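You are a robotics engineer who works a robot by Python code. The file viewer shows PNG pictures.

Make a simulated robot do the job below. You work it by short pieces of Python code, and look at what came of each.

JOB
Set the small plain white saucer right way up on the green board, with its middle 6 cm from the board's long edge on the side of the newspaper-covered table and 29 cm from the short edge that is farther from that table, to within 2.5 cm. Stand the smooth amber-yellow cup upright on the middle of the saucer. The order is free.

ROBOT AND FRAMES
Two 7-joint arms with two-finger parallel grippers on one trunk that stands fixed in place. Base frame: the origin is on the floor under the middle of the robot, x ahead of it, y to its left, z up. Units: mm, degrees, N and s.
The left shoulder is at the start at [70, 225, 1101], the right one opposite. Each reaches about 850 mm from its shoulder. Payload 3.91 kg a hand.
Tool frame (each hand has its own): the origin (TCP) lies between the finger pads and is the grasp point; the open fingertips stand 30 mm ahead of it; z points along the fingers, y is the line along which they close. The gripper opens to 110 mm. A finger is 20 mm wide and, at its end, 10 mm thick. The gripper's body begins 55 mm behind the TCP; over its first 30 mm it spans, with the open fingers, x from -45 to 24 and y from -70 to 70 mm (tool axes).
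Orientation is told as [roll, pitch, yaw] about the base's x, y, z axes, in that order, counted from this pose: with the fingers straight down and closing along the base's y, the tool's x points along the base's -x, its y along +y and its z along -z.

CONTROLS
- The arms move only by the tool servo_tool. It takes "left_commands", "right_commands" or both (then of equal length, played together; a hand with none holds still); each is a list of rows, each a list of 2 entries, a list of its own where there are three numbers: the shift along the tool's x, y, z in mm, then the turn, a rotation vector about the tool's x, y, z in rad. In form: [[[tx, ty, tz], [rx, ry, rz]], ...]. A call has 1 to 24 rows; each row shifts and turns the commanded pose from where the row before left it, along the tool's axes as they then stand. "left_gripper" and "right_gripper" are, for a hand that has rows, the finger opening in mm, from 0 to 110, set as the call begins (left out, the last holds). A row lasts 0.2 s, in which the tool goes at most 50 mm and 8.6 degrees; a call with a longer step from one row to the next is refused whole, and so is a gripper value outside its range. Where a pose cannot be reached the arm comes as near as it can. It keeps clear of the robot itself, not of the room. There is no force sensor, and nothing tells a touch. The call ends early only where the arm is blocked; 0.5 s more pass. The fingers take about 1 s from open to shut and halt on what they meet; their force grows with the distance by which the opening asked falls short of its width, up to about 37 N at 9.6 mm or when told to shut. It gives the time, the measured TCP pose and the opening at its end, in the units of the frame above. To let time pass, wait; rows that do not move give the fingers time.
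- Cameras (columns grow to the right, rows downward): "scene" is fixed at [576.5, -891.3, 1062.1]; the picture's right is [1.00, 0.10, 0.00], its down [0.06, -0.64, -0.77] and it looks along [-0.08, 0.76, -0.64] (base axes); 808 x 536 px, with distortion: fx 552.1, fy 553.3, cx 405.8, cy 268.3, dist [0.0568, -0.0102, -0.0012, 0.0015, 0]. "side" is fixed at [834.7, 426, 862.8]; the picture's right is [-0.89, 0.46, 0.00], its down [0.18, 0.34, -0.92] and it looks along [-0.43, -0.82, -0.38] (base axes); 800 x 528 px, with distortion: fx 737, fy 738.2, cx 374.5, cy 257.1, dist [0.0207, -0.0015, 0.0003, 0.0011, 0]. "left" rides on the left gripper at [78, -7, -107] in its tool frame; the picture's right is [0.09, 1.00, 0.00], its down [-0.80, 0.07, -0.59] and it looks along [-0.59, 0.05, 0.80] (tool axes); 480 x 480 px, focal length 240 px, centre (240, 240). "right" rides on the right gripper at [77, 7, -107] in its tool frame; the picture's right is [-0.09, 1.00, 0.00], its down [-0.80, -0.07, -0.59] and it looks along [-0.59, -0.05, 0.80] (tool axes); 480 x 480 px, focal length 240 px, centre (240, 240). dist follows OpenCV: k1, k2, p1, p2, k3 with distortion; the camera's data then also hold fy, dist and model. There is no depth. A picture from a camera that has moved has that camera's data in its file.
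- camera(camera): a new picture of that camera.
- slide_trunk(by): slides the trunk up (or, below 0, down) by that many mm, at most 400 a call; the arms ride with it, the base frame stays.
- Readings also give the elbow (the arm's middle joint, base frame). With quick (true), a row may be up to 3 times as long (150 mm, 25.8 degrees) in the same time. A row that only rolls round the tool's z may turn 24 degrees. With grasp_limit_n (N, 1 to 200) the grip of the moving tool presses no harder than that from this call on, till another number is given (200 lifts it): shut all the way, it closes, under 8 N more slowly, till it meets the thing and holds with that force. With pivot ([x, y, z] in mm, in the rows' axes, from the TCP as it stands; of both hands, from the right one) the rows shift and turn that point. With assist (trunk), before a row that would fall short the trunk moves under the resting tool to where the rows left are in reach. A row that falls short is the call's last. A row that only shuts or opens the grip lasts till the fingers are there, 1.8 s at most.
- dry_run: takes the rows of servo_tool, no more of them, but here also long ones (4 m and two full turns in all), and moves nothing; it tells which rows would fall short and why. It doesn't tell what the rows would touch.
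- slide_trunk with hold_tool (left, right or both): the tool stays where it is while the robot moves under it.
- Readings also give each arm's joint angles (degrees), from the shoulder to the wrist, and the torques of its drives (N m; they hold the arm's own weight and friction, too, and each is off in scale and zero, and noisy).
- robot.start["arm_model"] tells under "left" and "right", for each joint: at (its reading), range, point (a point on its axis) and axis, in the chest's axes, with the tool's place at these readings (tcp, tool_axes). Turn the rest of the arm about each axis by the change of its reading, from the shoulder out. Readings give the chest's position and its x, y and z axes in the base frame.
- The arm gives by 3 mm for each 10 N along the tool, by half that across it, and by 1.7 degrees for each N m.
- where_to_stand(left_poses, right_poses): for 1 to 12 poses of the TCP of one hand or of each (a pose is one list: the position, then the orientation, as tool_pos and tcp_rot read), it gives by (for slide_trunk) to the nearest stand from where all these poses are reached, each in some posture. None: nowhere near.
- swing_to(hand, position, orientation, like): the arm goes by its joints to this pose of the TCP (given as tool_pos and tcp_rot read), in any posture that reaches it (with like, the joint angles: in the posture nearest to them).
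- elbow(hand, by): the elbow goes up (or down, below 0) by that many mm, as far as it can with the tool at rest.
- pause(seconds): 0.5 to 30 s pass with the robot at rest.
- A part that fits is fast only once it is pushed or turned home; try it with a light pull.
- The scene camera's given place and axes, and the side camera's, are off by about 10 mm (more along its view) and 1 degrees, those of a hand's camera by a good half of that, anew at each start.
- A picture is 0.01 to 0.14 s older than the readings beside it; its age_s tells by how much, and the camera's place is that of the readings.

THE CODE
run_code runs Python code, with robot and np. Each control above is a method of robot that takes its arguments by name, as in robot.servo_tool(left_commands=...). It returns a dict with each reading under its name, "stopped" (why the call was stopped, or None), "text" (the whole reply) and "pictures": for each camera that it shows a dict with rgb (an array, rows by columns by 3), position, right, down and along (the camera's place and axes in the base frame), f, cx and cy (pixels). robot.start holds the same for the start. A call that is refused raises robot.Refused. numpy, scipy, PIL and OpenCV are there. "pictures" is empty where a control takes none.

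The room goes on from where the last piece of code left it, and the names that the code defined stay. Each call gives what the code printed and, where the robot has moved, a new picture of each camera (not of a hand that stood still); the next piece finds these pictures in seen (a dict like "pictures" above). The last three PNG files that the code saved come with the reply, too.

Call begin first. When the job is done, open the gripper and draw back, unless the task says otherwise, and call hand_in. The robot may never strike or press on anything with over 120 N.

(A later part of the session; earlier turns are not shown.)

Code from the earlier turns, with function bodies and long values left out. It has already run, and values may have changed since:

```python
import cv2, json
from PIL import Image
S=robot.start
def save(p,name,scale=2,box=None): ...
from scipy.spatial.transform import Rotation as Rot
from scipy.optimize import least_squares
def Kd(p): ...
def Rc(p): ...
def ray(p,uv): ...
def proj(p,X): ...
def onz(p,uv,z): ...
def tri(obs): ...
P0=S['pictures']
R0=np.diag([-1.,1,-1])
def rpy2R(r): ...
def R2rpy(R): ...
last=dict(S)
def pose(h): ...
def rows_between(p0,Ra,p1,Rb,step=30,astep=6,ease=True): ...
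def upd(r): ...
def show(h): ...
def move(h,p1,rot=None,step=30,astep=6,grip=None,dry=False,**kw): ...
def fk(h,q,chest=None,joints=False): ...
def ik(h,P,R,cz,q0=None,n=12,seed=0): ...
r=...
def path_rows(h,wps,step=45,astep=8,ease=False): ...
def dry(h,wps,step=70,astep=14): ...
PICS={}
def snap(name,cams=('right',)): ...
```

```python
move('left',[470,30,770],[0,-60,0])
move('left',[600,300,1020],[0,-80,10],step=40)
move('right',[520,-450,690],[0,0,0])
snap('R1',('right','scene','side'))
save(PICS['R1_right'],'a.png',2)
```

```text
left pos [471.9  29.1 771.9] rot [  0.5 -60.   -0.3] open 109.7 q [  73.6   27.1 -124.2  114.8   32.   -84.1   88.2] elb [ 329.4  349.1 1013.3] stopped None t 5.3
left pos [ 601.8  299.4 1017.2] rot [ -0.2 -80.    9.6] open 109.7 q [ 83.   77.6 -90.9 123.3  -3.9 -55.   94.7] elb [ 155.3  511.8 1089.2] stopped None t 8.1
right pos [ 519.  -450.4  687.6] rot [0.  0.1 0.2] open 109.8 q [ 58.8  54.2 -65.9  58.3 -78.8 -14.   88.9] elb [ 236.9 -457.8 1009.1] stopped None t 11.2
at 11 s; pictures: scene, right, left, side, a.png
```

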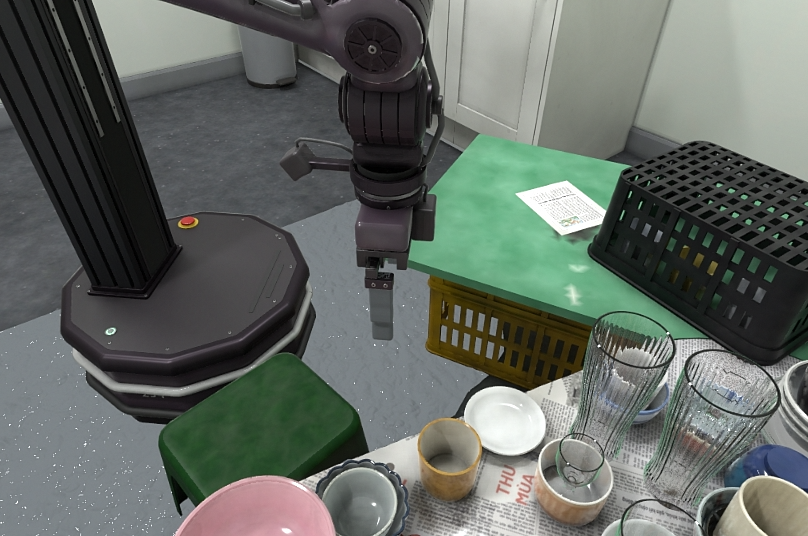

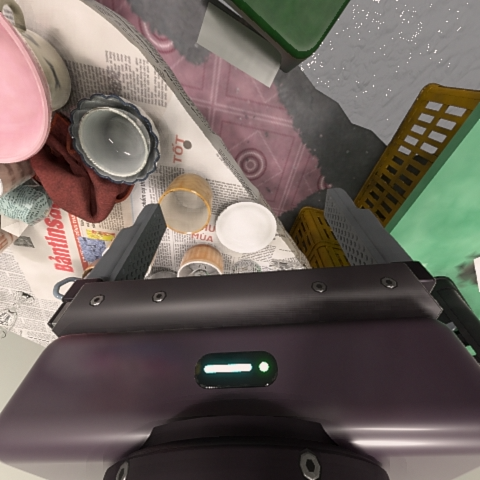

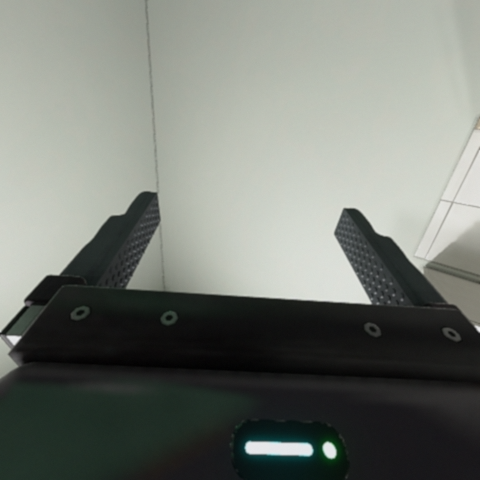

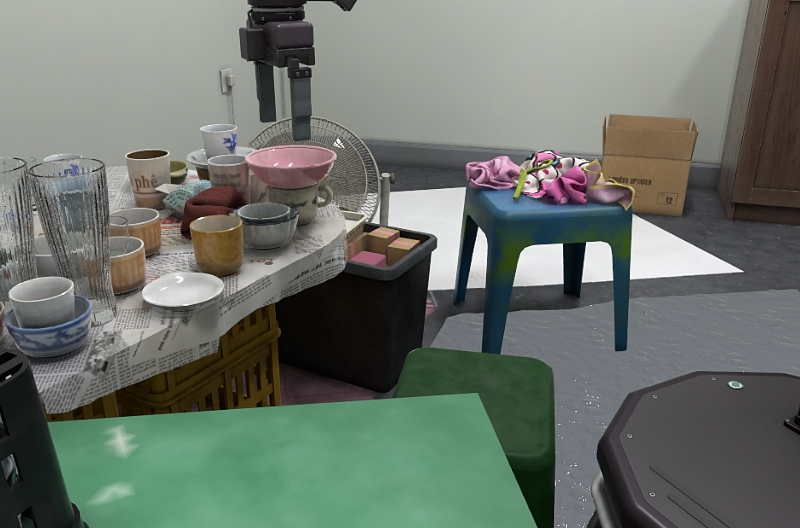

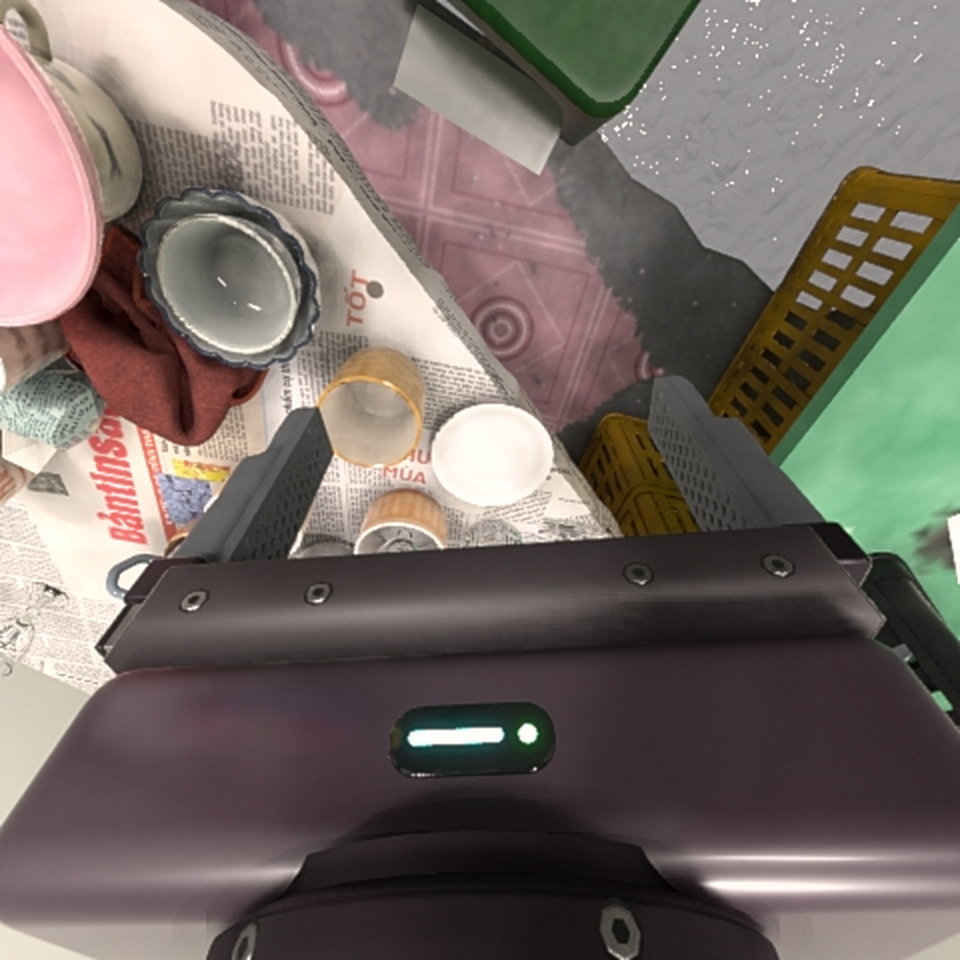

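```python
def Rg(az,t): return Rot.from_euler('z',az,degrees=True).as_matrix()@Rot.from_euler('y',-t,degrees=True).as_matrix()@R0@Rot.from_euler('z',180,degrees=True).as_matrix()
print(Rg(-70,40).T, R2rpy(Rg(-70,40)))
for cz in (753,703,653):
  print('cz',cz)
  for nm,P,az,t in(('saucer',[650,-445,475],-70,40),('saucer up',[650,-445,600],-70,40),('tgt',[725,-139,465],0,40),('tgt up',[725,-139,560],0,40),('cup',[586,-540,490],-45,45)):
    sol=ik('right',np.array(P,float),Rg(az,t),cz,q0=[70,60,-80,60,-50,-10,-30],n=1)
    for e,q in sol: print(nm,round(e,1),q,fk('right',q,[1.3,-.4,cz],joints=True)[2][3])
```

```text
[[ 0.3 -0.7  0.6]
 [-0.9 -0.3  0. ]
 [ 0.2 -0.6 -0.8]] [  0.  40. 110.]
cz 753
saucer 0.0 [ 80.9  36.4 -83.2  49.9 -79.9 -46.  -10.2] [ 320.6 -386.2  714.4]
saucer up 0.0 [ 111.2   31.4 -123.3   55.9  -82.9  -12.9    0.9] [ 320.7 -366.3  837.4]
tgt 0.0 [ 80.   26.  -88.3  65.7 -48.8 -29.7 -62.4] [ 344.2 -338.1  704.3]
tgt up 0.0 [ 107.    22.3 -116.9   71.2  -49.9   -9.5  -39.4] [ 344.4 -321.7  826.2]
cup 0.0 [ 73.   72.3 -80.   85.9 -53.7 -40.8 -44.5] [ 176.  -504.2  723.1]
cz 703
saucer 0.0 [ 50.7  28.9 -13.7  63.8 -58.7 -96.5 -61.1] [ 287.3 -365.5  549. ]
saucer up 0.0 [ 119.3   27.4 -133.2   55.3  -82.5   -2.8    0.3] [ 314.6 -349.4  823.7]
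tgt 0.0 [ 87.2  26.5 -90.7  67.9 -54.7 -26.4 -56.9] [ 347.1 -340.2  687.9]
tgt up 0.0 [ 87.5  24.8 -71.4  65.5 -70.2 -32.9 -61.7] [ 350.2 -333.2  696. ]
cup 0.0 [ 80.5  72.9 -80.   87.1 -62.4 -39.7 -42.1] [ 175.9 -505.4  687.6]
cz 653
saucer 0.0 [ 108.8   31.7 -123.6   56.5  -81.   -13.8    2.3] [ 323.2 -367.9  726.5]
saucer up 31.2 [104.8  16.5 -51.    3.  -83.  -75.4 -43.9] [ 349.1 -294.5  738.5]
tgt 0.0 [ 107.4   22.4 -116.6   71.2  -50.4   -9.2  -39.4] [ 343.8 -321.9  728.2]
tgt up 0.0 [104.   23.9 -91.3  65.  -68.7 -16.2 -51.7] [ 344.  -327.4  719.7]
cup 0.0 [ 56.7  67.3 -37.8  85.2 -76.5 -49.6 -49.2] [ 185.  -496.4  595.3]
at 11 s; pictures: none, as the robot has not moved
```

```python
r=upd(robot.slide_trunk(by=-220,hold_tool='right')); print(r['text'])
dry('right',[([540,-430,690],[0,0,110]),([600,-430,670],Rg(-60,35))])
```

```text
time: 14.9
left_tool_pos: [600.9, 301.3, 797.9]
left_tcp_rot: [0.0, -80.0, 9.5]
left_opening: 109.7
left_joint angles: [86.0, 77.7, -94.3, 123.5, -3.4, -55.0, 95.0]
left_joint torques: [10.28, 1.34, 10.08, 0.3, 1.88, 0.02, 0.03]
left_elbow: [154.0, 513.7, 875.6]
right_tool_pos: [518.2, -450.7, 691.0]
right_tcp_rot: [0.0, 0.1, 0.2]
right_opening: 109.8
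right_joint angles: [123.3, 55.8, -130.0, 75.0, -83.8, 20.3, 103.8]
right_joint torques: [14.47, -6.68, 7.14, -1.66, 0.07, -0.19, -0.02]
right_elbow: [227.6, -466.3, 971.0]
trunk travel left (down, up): [-376.0, 564.0]
chest position: [0.8, -1.0, 885.0]
chest axes: [[1.0, 0.0, -0.0018], [0.0, 1.0, 0.0001], [0.0018, -0.0001, 1.0]]
11 every row is in reach
at 15 s; pictures: scene, left, side
```

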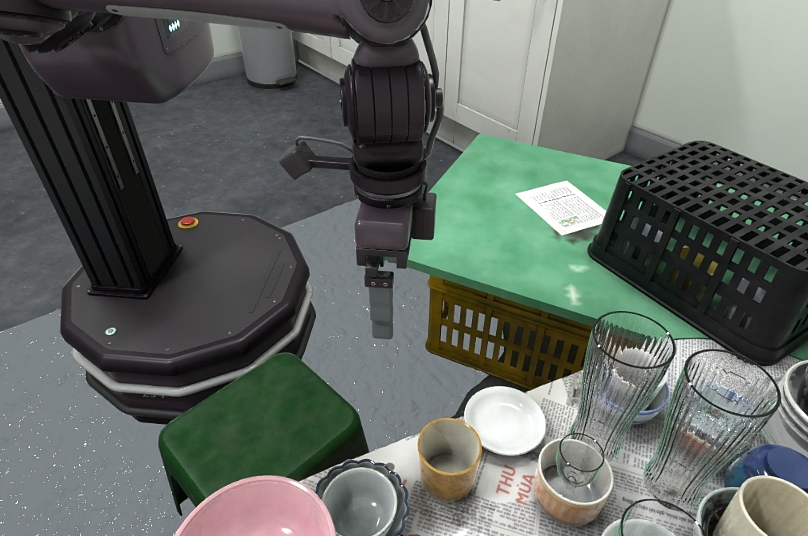

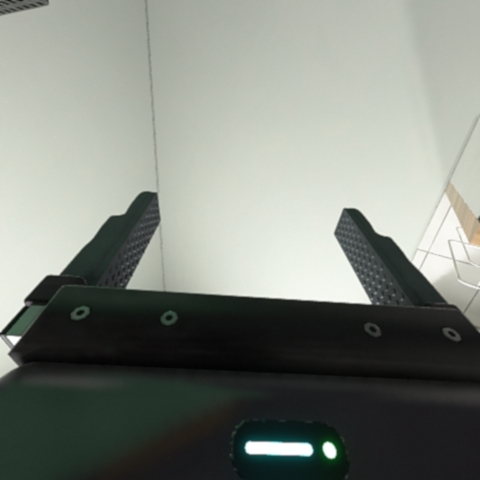

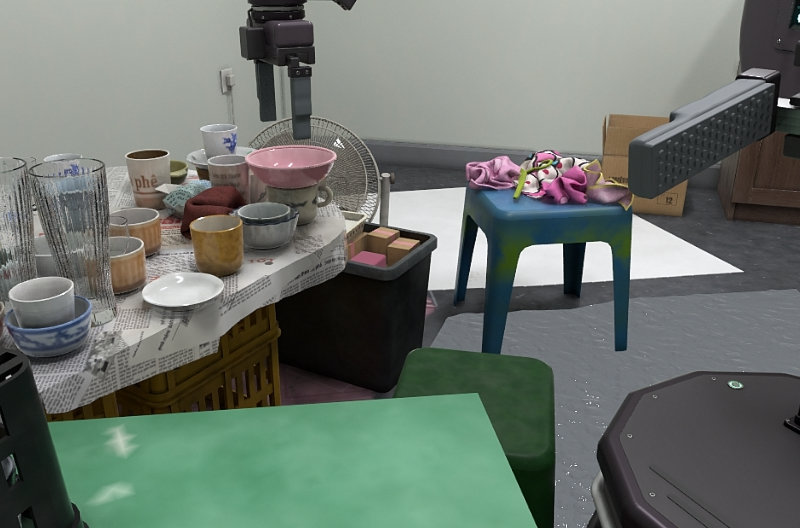

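```python
move('left',[500,450,810],[0,-80,28],step=40)
def snapR(name,cams=('right','scene','side')):
    for c in cams:
        r=robot.camera(camera=c); p=r['pictures'][c]
        p['tcp']=pose('right'); PICS[name+'_'+c]=p
move('right',[530,-440,690],[0,0,50]); snapR('R2')
move('right',[560,-440,690],[0,0,110]); snapR('R3')
move('right',[610,-430,670],Rg(-60,35)); snapR('R4')
save(PICS['R4_right'],'a.png',2)
```

```text
left pos [499.7 450.  806.3] rot [ -0.3 -80.   28.6] open 109.7 q [ 84.2 104.7 -91.1 134.   -6.8 -57.   98.8] elb [ 11.9 521.3 883.6] stopped None t 16.8
right pos [ 529.4 -439.6  688. ] rot [ 0.   0.  49.7] open 109.8 q [ 124.6   51.9 -134.3   74.   -80.5   24.1   56.3] elb [ 239.2 -452.5  980.6] stopped None t 19.4
right pos [ 561.1 -440.6  691. ] rot [ -0.3   0.  110. ] open 109.8 q [ 123.9   43.5 -142.2   66.2  -74.3   32.6   -3.7] elb [ 266.8 -421.4  995.8] stopped None t 22.3
right pos [ 609.4 -429.7  670.3] rot [  0.4  35.  120.3] open 109.8 q [ 116.5   41.3 -132.6   78.9  -72.4  -11.2    3.9] elb [ 286.1 -412.7  974.9] stopped None t 24.5
at 24 s; pictures: scene, right, left, side, a.png
```

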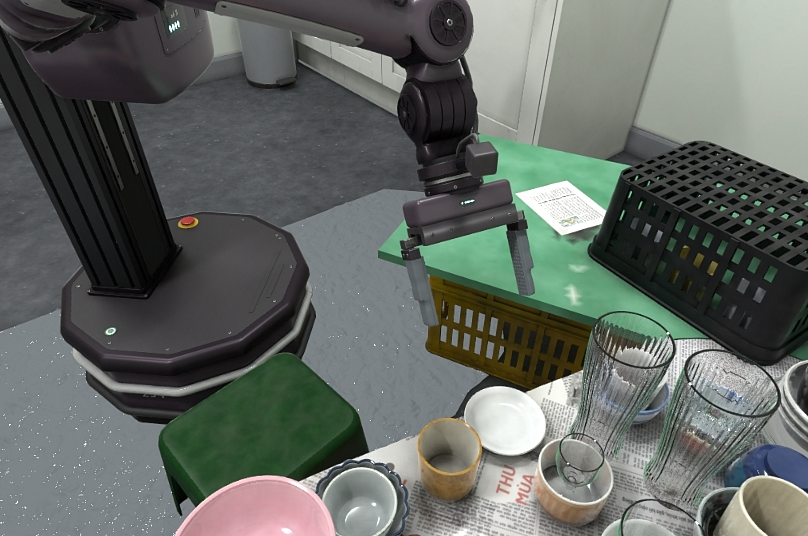

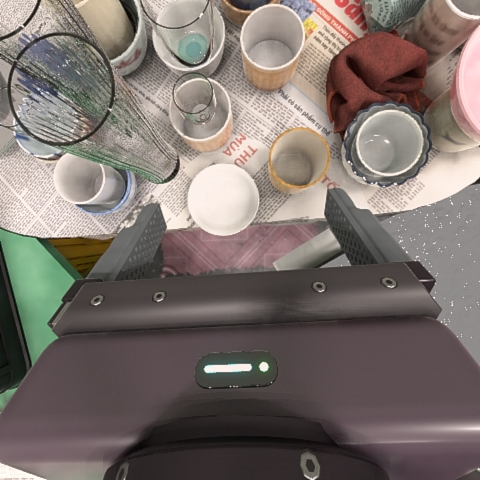

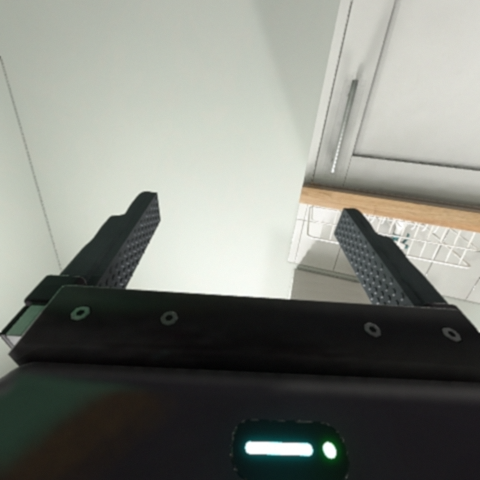

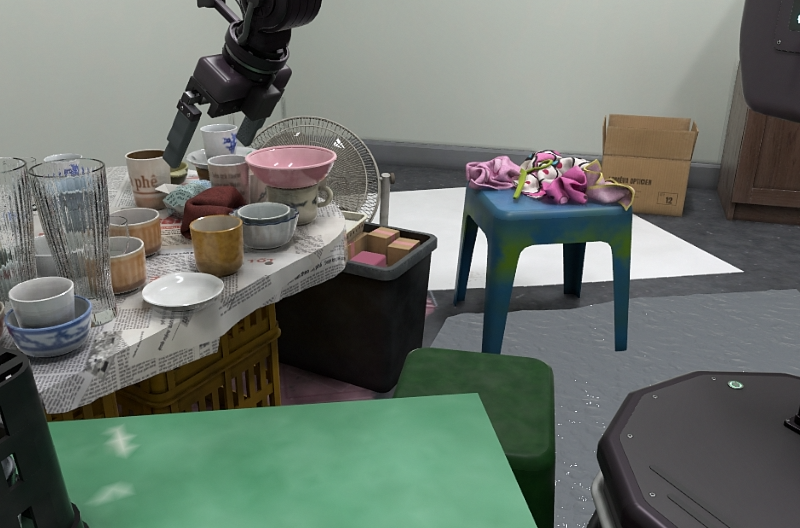

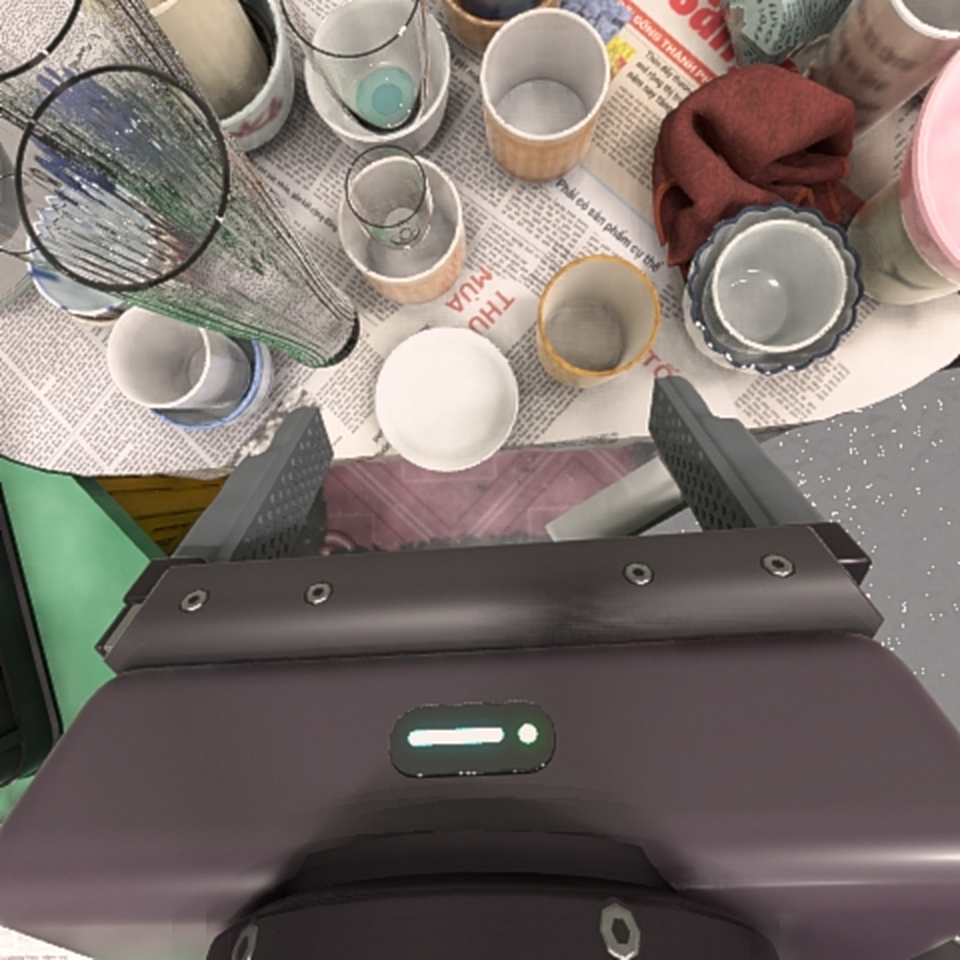

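```python
move('right',[610,-410,620],Rg(-60,40)); snapR('R5')
r=upd(robot.slide_trunk(by=-120,hold_tool='right')); show('right'); print(last['chest position'],last['left_tool_pos'])
move('right',[590,-400,590],Rg(-30,45)); snapR('R6')
move('right',[630,-380,580],Rg(-70,50)); snapR('R7')
save(PICS['R6_right'],'a.png',2);save(PICS['R7_right'],'b.png',2)
```

```text
right pos [ 610.8 -409.2  618.1] rot [ -0.1  40.1 119.9] open 109.8 q [ 108.7   38.6 -130.8   80.   -70.9  -20.4   10.7] elb [ 307.7 -400.3  944.2] stopped None t 25.7
right pos [ 611.2 -411.5  618.9] rot [ -0.3  40.  120. ] open 109.8 q [ 120.9   40.  -126.8   81.1  -81.9  -14.5    5.8] elb [ 280.7 -406.8  874.6] stopped None t 28.0
[0.6, 0.7, 763.6] [500.8, 451.1, 688.6]
right pos [ 589.3 -397.7  589.3] rot [  0.5  45.  150. ] open 109.8 q [ 121.    62.4 -123.9  103.9  -63.8  -30.1  -24.4] elb [ 206.7 -485.4  831.6] stopped None t 30.1
right pos [ 629.6 -380.2  580.8] rot [ -0.2  49.8 109.9] open 109.8 q [ 113.5   22.7 -134.8   70.8  -83.8  -14.1   23.6] elb [ 332.7 -329.3  861.4] stopped None t 32.3
at 32 s; pictures: scene, right, left, side, a.png, b.png
```

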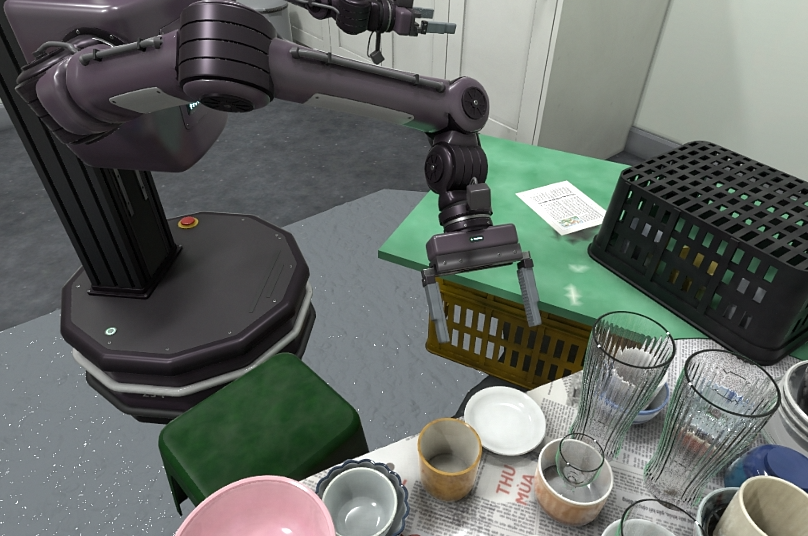

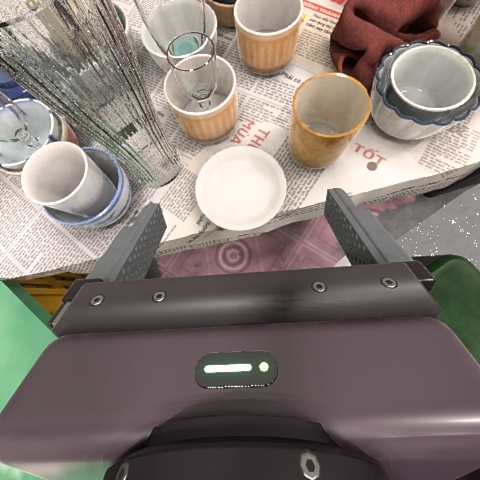

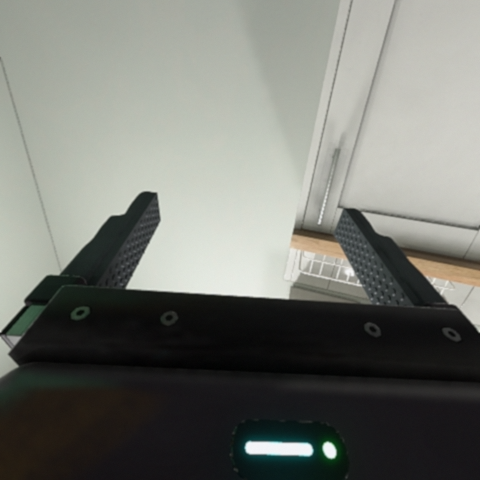

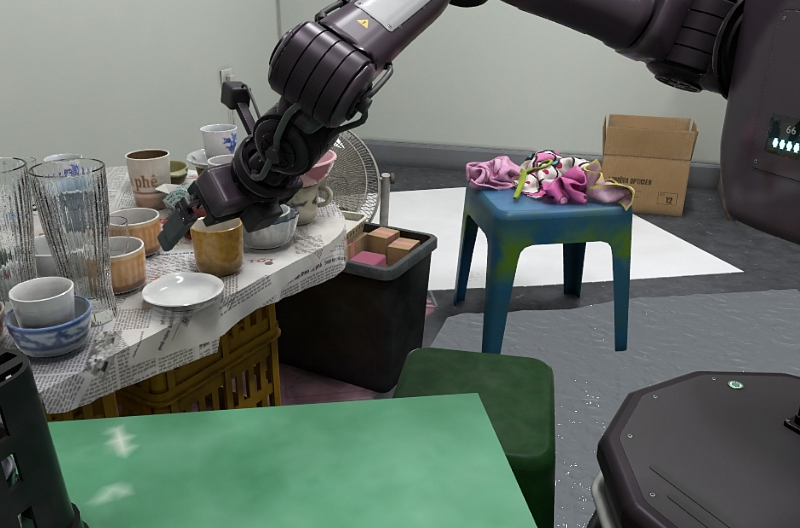

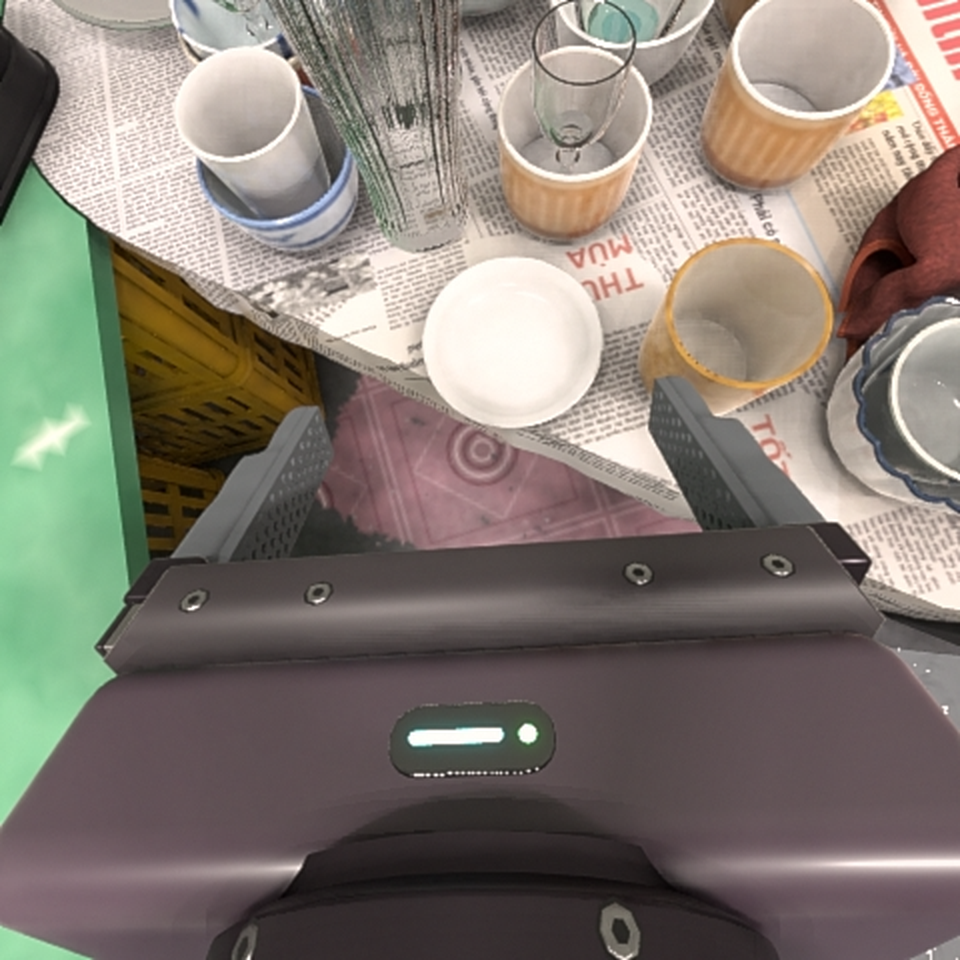

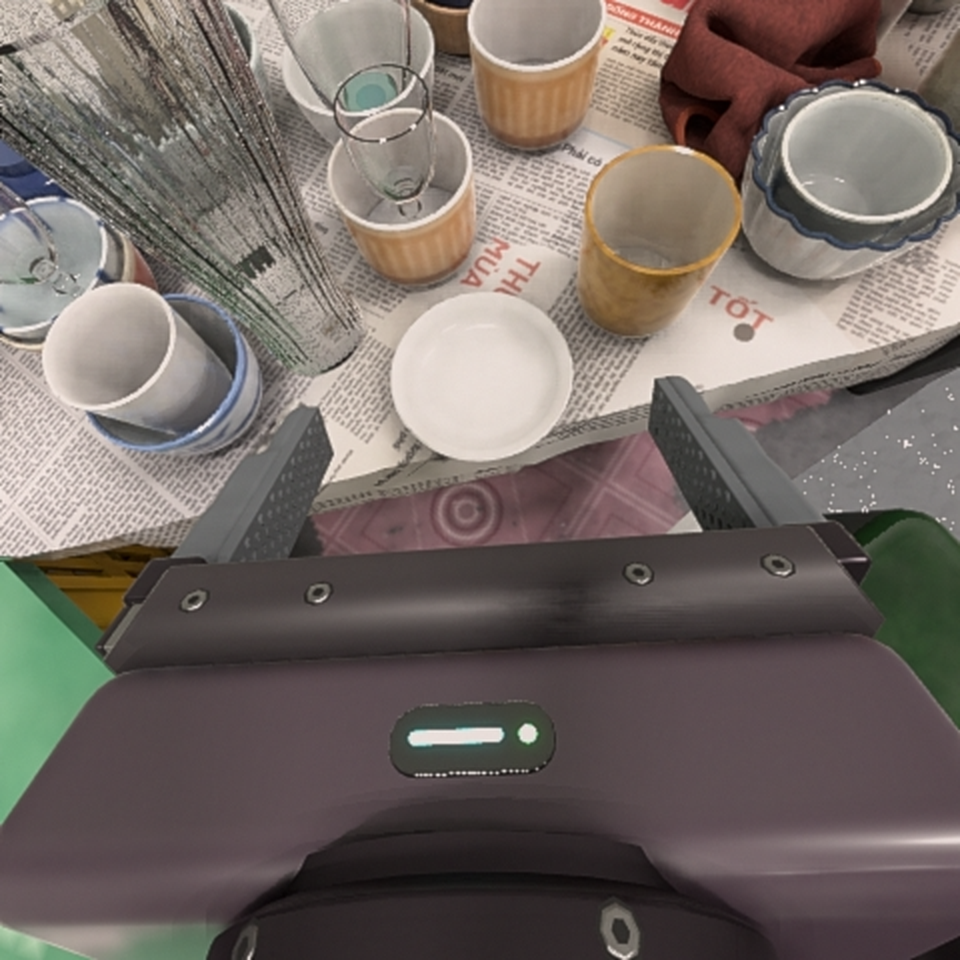

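```python
from scipy.sparse import lil_matrix
PICS['R0_right']=P0['right']
# nominal hand-eye
p=PICS['R7_right'];Pt,Rt=p['tcp']
HE_t=Rt.T@(p['position']-Pt);HE_R=Rt.T@Rc(p).T
print(HE_t);print(np.round(HE_R.T,4).tolist())
mask=np.zeros((480,480),np.uint8)
cv2.fillPoly(mask,[np.array([[0,0],[479,0],[479,290],[445,265],[415,250],[350,182],[320,182],[318,215],[340,258],[165,266],[172,222],[165,197],[143,197],[80,270],[55,280],[0,345]])],255)
sift=cv2.SIFT_create(nfeatures=4000,contrastThreshold=0.02)
def feats(p):
    if 'kp' not in p:
        g=cv2.cvtColor(p['rgb'],cv2.COLOR_RGB2GRAY);g=cv2.resize(g,None,fx=2,fy=2,interpolation=cv2.INTER_CUBIC)
        k,d=sift.detectAndCompute(g,cv2.resize(mask,None,fx=2,fy=2))
        p['kp']=(np.array([x.pt for x in k])-0.25+0.5)/2-0.5;p['des']=d
    return p['kp'],p['des']
def matches(names):
    M=[];bf=cv2.BFMatcher()
    for i,a in enumerate(names):
        for j,b in enumerate(names):
            if j<=i: continue
            pa,pb=PICS[a],PICS[b]
            if np.linalg.norm(pa['position']-pb['position'])<30: continue
            ka,da=feats(pa);kb,db=feats(pb);n=0
            for m,m2 in bf.knnMatch(da,db,k=2):
                if m.distance<0.7*m2.distance:
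                    X,e=tri([(pa,ka[m.queryIdx]),(pb,kb[m.trainIdx])])
                    if e.max()<6 and -40<X[2]<660: M.append((i,j,ka[m.queryIdx],kb[m.trainIdx],X));n+=1
            print((i,j,n),end=' ')
    return M
names=['R%d_right'%i for i in range(8)]
M=matches(names);print(len(M))
```

```text
[  77.7    4.7 -105.6]
[[-0.0881, 0.9961, -0.0002], [-0.8022, -0.0711, -0.5928], [-0.5906, -0.0521, 0.8053]]
(0, 1, 35) (0, 2, 17) (0, 3, 21) (0, 4, 1) (0, 5, 2) (0, 6, 3) (0, 7, 2) (1, 2, 135) (1, 3, 40) (1, 4, 48) (1, 5, 86) (1, 6, 64) (1, 7, 69) (2, 3, 99) (2, 4, 67) (2, 5, 99) (2, 6, 123) (2, 7, 45) (3, 4, 55) (3, 5, 94) (3, 6, 91) (3, 7, 45) (4, 5, 396) (4, 6, 243) (4, 7, 184) (5, 6, 442) (5, 7, 405) (6, 7, 310) 3221
at 32 s; pictures: none, as the robot has not moved
```

```python
for n in names:
    p=PICS[n]
    if 'tcp' in p:
        Pt,Rt=p['tcp'];print(n,Rt.T@(p['position']-Pt),np.round((Rt.T@Rc(p).T).T[2],4))
Pt,Rt=np.array(S['right_tool_pos']),rpy2R(S['right_tcp_rot']);p=P0['right'];print(Rt.T@(p['position']-Pt),np.round((Rt.T@Rc(p).T).T,4).tolist())
r=robot.camera(camera='right');print(r.keys());print(r['text']);p=r['pictures']['right'];print(p['position'],PICS['R7_right']['position'])
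```

```text
R2_right [  77.     5.4 -107.1] [-0.6 -0.1  0.8]
R3_right [  78.2    7.8 -104.8] [-0.6 -0.1  0.8]
R4_right [  77.4    6.5 -106.1] [-0.6 -0.1  0.8]
R5_right [  77.1    5.9 -106.9] [-0.6 -0.1  0.8]
R6_right [  78.     6.7 -105.6] [-0.6 -0.1  0.8]
R7_right [  77.7    4.7 -105.6] [-0.6 -0.1  0.8]
[  77.3    6.4 -105.7] [[-0.0898, 0.9959, -0.0015], [-0.8008, -0.0731, -0.5946], [-0.5922, -0.0522, 0.8041]]
dict_keys(['stopped', 'text', 'taken', 'pictures'])
taken
[ 614.5 -353.3  708.3] [ 614.5 -353.3  708.3]
at 32 s; pictures: none, as the robot has not moved
```

```python
HE_t=np.array([77.3,6.7,-106.6])
Rs=[PICS[n]['tcp'][1].T@Rc(PICS[n]).T for n in names if 'tcp' in PICS[n]]
HE_R=Rot.from_matrix(np.array(Rs)).mean().as_matrix()
def toolpose(p):
    Rt=Rc(p).T@HE_R.T;Pt=p['position']-Rt@HE_t
    if 'tcp' in p:
        Pt=(Pt+p['tcp'][0])/2;Rt=Rot.from_matrix(np.array([Rt,p['tcp'][1]])).mean().as_matrix()
    return Pt,Rt
def campose(p,he,dv=np.zeros(6)):
    Pt,Rt=toolpose(p);Pt=Pt+dv[:3];Rt=Rt@Rot.from_rotvec(np.radians(dv[3:])).as_matrix()
    return Pt+Rt@(HE_t+he[:3]),Rt@HE_R@Rot.from_rotvec(np.radians(he[3:6])).as_matrix()
def BA(names,M,x0=None):
    I=np.array([m[0] for m in M]);J=np.array([m[1] for m in M])
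    A=np.c_[(np.array([m[2] for m in M])-239.5)/239.8,np.ones(len(M))];B=np.c_[(np.array([m[3] for m in M])-239.5)/239.8,np.ones(len(M))]
    def res(x,full=False):
        C=[campose(PICS[n],x[:6],x[6+6*i:12+6*i]) for i,n in enumerate(names)]
        O=np.array([c[0] for c in C]);R=np.array([c[1] for c in C])
        a=np.einsum('nij,nj->ni',R[I],A);b=np.einsum('nij,nj->ni',R[J],B);t=O[J]-O[I]
        e=np.einsum('ni,ni->n',np.cross(a,b),t)
        ga=np.einsum('nji,nj->ni',R[I],np.cross(b,t))[:,:2];gb=np.einsum('nji,nj->ni',R[J],np.cross(t,a))[:,:2]
        e=239.8*e/np.sqrt((ga**2).sum(1)+(gb**2).sum(1))
        if full: return e
        e=e/0.4; e=np.sign(e)*np.sqrt(np.log1p(e**2))
        return np.r_[e,x[:3]/5,x[3:6]/0.6,(x[6:].reshape(-1,6)/[.8,.8,.8,.15,.15,.15]).ravel()]
    s=least_squares(res,np.zeros(6+6*len(names)) if x0 is None else x0,max_nfev=60)
    e=res(s.x,True);print('med err',np.median(abs(e)),'inl',np.mean(abs(e)<1))
    cov=np.linalg.inv(s.jac.T@s.jac);print('he',np.round(s.x[:6],2).tolist(),'sd',np.round(np.sqrt(np.diag(cov))[:6],2).tolist())
    return s.x,e
x,e=BA(names,M);print(np.round(x[6:].reshape(-1,6),2).tolist())
HE=x[:6]
def fixed(p,dv=np.zeros(6)):
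    o,R=campose(p,HE,dv);q=dict(p);q.update(position=o,right=R[:,0],down=R[:,1],along=R[:,2],cx=239.5,cy=239.5);return q
F={n:fixed(PICS[n],x[6+6*i:12+6*i]) for i,n in enumerate(names)}
pts=np.array([tri([(F[names[m[0]]],m[2]),(F[names[m[1]]],m[3])])[0] for m,ee in zip(M,e) if abs(ee)<0.5 and np.linalg.norm(F[names[m[0]]]['position']-F[names[m[1]]]['position'])>80])
sel=pts[(pts[:,2]>400)&(pts[:,2]<470)]
print(np.histogram(sel[:,2],bins=np.arange(420,470,2)))
```

```text
med err 0.06724230683048243 inl 0.9621235641105247
he [2.86, -0.42, -7.62, -0.09, -0.48, 0.07] sd [0.81, 0.59, 1.28, 0.09, 0.09, 0.17]
[[0.04, -0.05, 0.06, 0.02, 0.0, 0.02], [-0.64, 0.27, 0.24, 0.01, -0.02, 0.13], [0.83, -0.11, 0.15, -0.01, -0.07, -0.08], [0.51, 0.18, 0.08, -0.01, 0.08, 0.03], [0.17, -0.74, -0.64, -0.02, 0.02, -0.03], [-0.34, -0.5, 0.4, 0.02, -0.04, -0.01], [0.28, 0.16, -0.21, 0.01, 0.09, -0.0], [-0.85, 0.78, -0.07, 0.0, -0.06, -0.03]]
(array([   0,    0,    0,    0,    1,    0,    0,    2,    0,    1,    0,    0,    4,   47, 1228,   68,    0,    0,    0,    0,    1,    0,    0,
          1]), array([420, 422, 424, 426, 428, 430, 432, 434, 436, 438, 440, 442, 444, 446, 448, 450, 452, 454, 456, 458, 460, 462, 464, 466, 468]))
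at 32 s; pictures: none, as the robot has not moved
```

```python
np.set_printoptions(precision=2)
from scipy.ndimage import map_coordinates, gaussian_filter
def circ(c,r,n=120):
    a=np.linspace(0,2*np.pi,n,endpoint=False);return np.c_[c[0]+r*np.cos(a),c[1]+r*np.sin(a),np.full(n,c[2])]
def overlay(p,curves,name,scale=4,box=None,dots=False):
    box=box or (0,0,p['rgb'].shape[1],p['rgb'].shape[0])
    im=np.array(Image.fromarray(p['rgb']).crop(box).resize(((box[2]-box[0])*scale,(box[3]-box[1])*scale),Image.BICUBIC))
    cols=[(255,0,0),(0,160,255),(0,255,0),(255,0,255),(255,255,0),(0,255,255)]
    for i,c in enumerate(curves):
        uv=(proj(p,c)-box[:2]+0.5)*scale-0.5
        if dots or len(c)>30:
            for u in uv: cv2.circle(im,(int(round(u[0])),int(round(u[1]))),1,cols[i%6],-1)
        else: cv2.polylines(im,[np.round(uv).astype(np.int32)],True,cols[i%6],1,cv2.LINE_AA)
    if name: Image.fromarray(im).save(name)
    return im
def fingers(Pt,Rt,op=110):
    out=[]
    for s in(1,-1):
        y=s*op/2
        out.append(np.array([[10,y,30],[-10,y,30],[-10,y,-30],[10,y,-30]])@Rt.T+Pt)
        out.append(np.array([[10,y,30],[-10,y,30],[-10,y+s*10,30],[10,y+s*10,30]])@Rt.T+Pt)
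    return out
p=fixed(PICS['R7_right']);Pt,Rt=toolpose(PICS['R7_right'])
overlay(p,fingers(Pt,Rt),'a.png',4,(100,130,400,300))
# rim fit
def fitrim(views,c,r,kind='out',win=5,iters=4):
    x=np.r_[c,r].astype(float)
    for it in range(iters):
        obs=[]
        for p in views:
            rgb=p['rgb'].astype(float)
            if kind=='out': g=gaussian_filter(rgb.min(2),0.6)
            else: g=gaussian_filter(rgb[...,0]-rgb[...,2],0.6)
            uv=proj(p,circ(x[:3],x[3]));t=np.roll(uv,-1,0)-np.roll(uv,1,0);n=np.c_[t[:,1],-t[:,0]];n/=np.linalg.norm(n,axis=1)[:,None]
            n*=np.sign(((uv-uv.mean(0))*n).sum(1))[:,None]
            s=np.arange(-win,win+.01,.1)
            pr=map_coordinates(g,[uv[:,1,None]+n[:,1,None]*s,uv[:,0,None]+n[:,0,None]*s],order=3,mode='nearest')
            sc=-np.gradient(pr,axis=1) if kind!='ridge' else pr
            k=sc.argmax(1);obs.append((p,uv+n*s[k][:,None],n))
        def f(x): return np.concatenate([((proj(p,circ(x[:3],x[3]))-q)*n).sum(1) for p,q,n in obs])
        s_=least_squares(f,x,loss='cauchy',f_scale=0.5);x=s_.x;win=max(1.5,win*0.6)
    print('fit',x,'med',np.median(abs(s_.fun)));return x
V=[F['R%d_right'%i] for i in(1,4,5,6,7)]
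c0=tri([(F['R4_right'],(223,199)),(F['R6_right'],(256,170.5)),(F['R7_right'],(241,187)),(F['R1_right'],(246,227))]);print(c0)
sau=fitrim(V,c0[0],50,win=3)
c1=tri([(F['R4_right'],(299.5,158)),(F['R6_right'],(374,157)),(F['R7_right'],(332,105)),(F['R1_right'],(185,210))]);print(c1)
cup=fitrim(V,c1[0],35,kind='ridge',win=3)
ims=[overlay(p,[circ(sau[:3],sau[3]),circ(cup[:3],cup[3])],None,4,(170,60,430,250)) for p in (F['R6_right'],F['R7_right'])]
Image.fromarray(np.vstack(ims)).save('b.png')
```

```text
(array([ 663.91, -458.05,  464.21]), array([0.87, 0.57, 0.54, 1.45]))
fit [ 664.4  -457.64  467.56   51.34] med 0.10184590361081008
(array([ 593.41, -536.71,  517.99]), array([0.99, 0.49, 0.19, 1.51]))
fit [ 594.89 -537.2   518.86   34.41] med 0.10282547526207407
at 32 s; pictures: a.png, b.png
```

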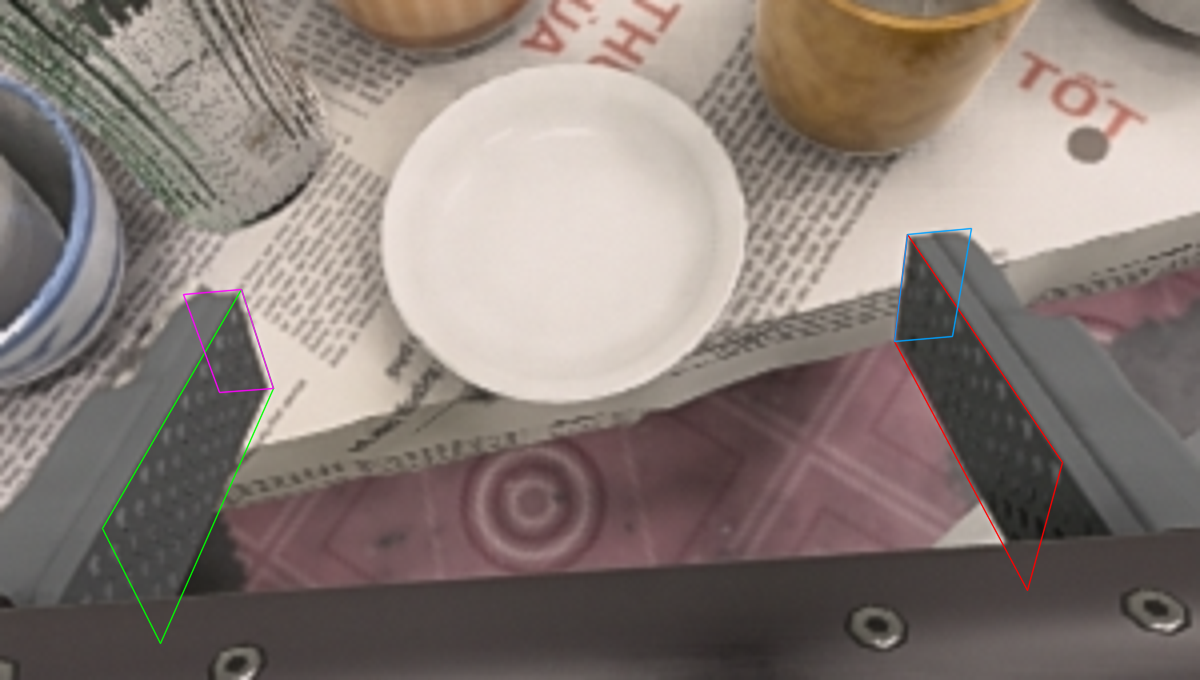

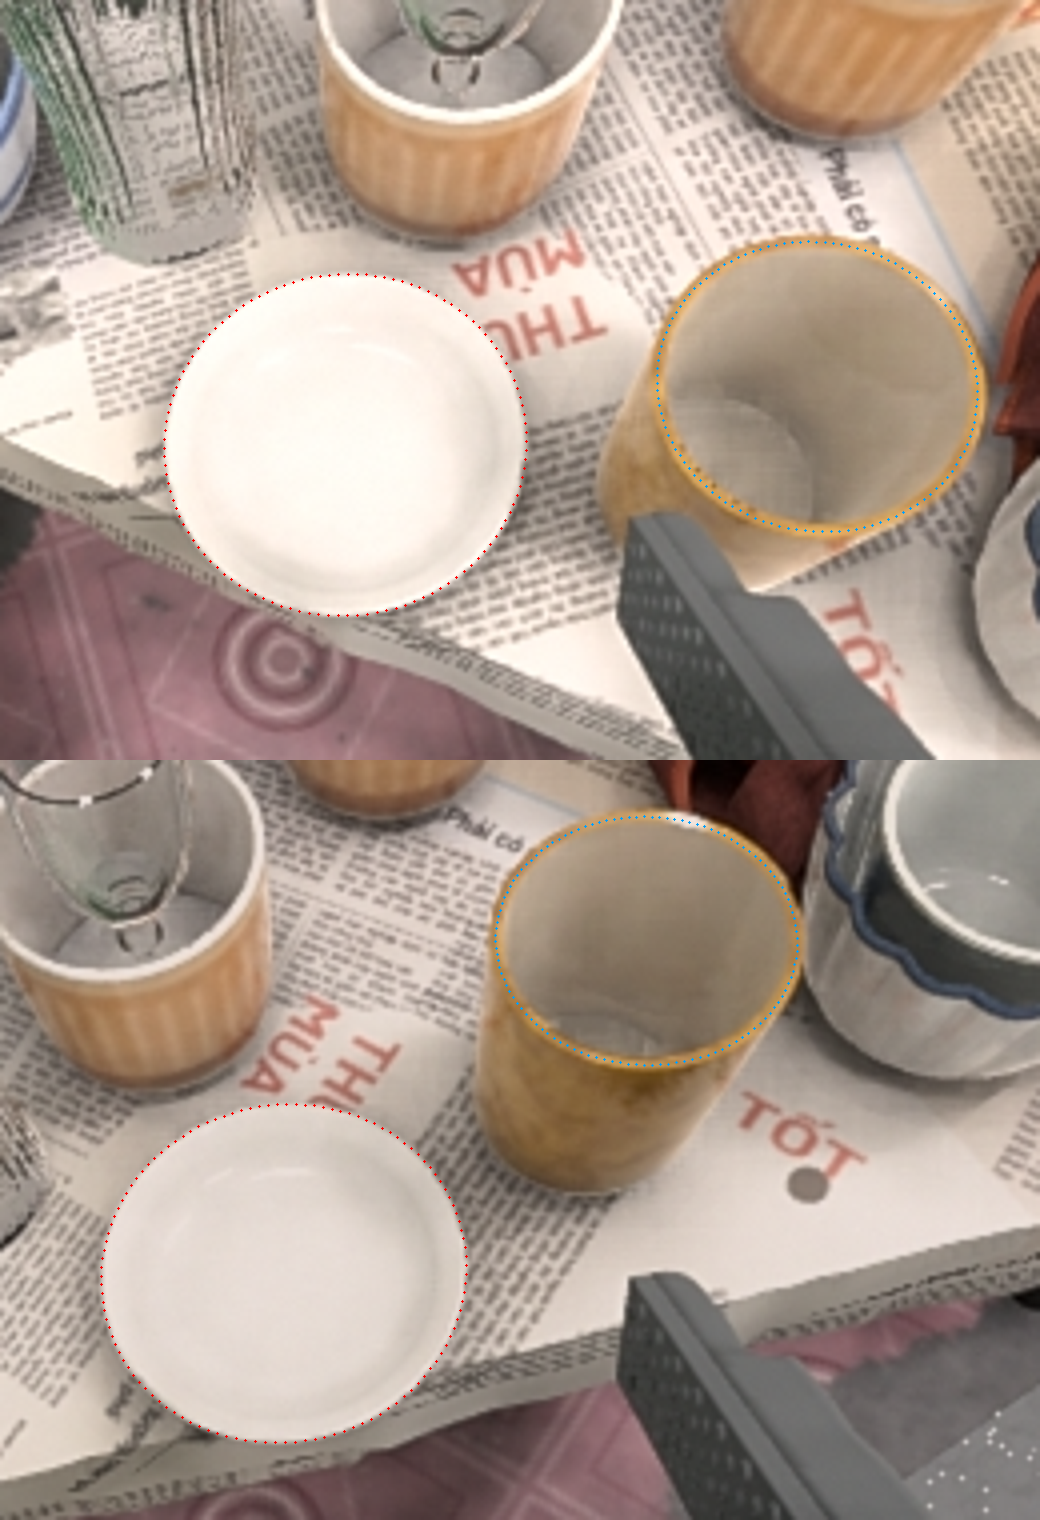

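```python
dry('right',[([560,-230,620],Rg(-20,40)),([520,-100,620],Rg(10,35)),([640,-60,600],Rg(0,40))])
move('right',[560,-230,620],Rg(-20,40)); snapR('B1')
move('right',[520,-100,620],Rg(10,35)); snapR('B2')
move('right',[660,-110,590],Rg(0,40)); snapR('B3')
for n,f in(('B1','a'),('B2','b'),('B3','c')): save(PICS[n+'_right'],f+'.png',2,(0,0,480,300))
```

```text
9 every row is in reach
right pos [ 560.7 -228.5  622.2] rot [  0.2  39.9 160.2] open 109.8 q [ 130.6   40.  -126.1  113.3  -69.5  -15.5   -2.3] elb [ 259.7 -408.1  906.8] stopped None t 34.9
right pos [ 519.8 -100.3  617.9] rot [   0.    35.1 -170.3] open 109.8 q [ 129.2   35.4 -119.   119.1  -59.2   -8.4  -18.2] elb [ 273.8 -383.8  914.5] stopped None t 37.0
right pos [ 659.4 -111.6  587.7] rot [   0.2   40.2 -179.6] open 109.8 q [ 118.1   23.  -123.7   89.7  -51.4  -11.   -24. ] elb [ 324.3 -326.2  885.9] stopped None t 39.0
at 39 s; pictures: scene, right, side, a.png, b.png, c.png
```

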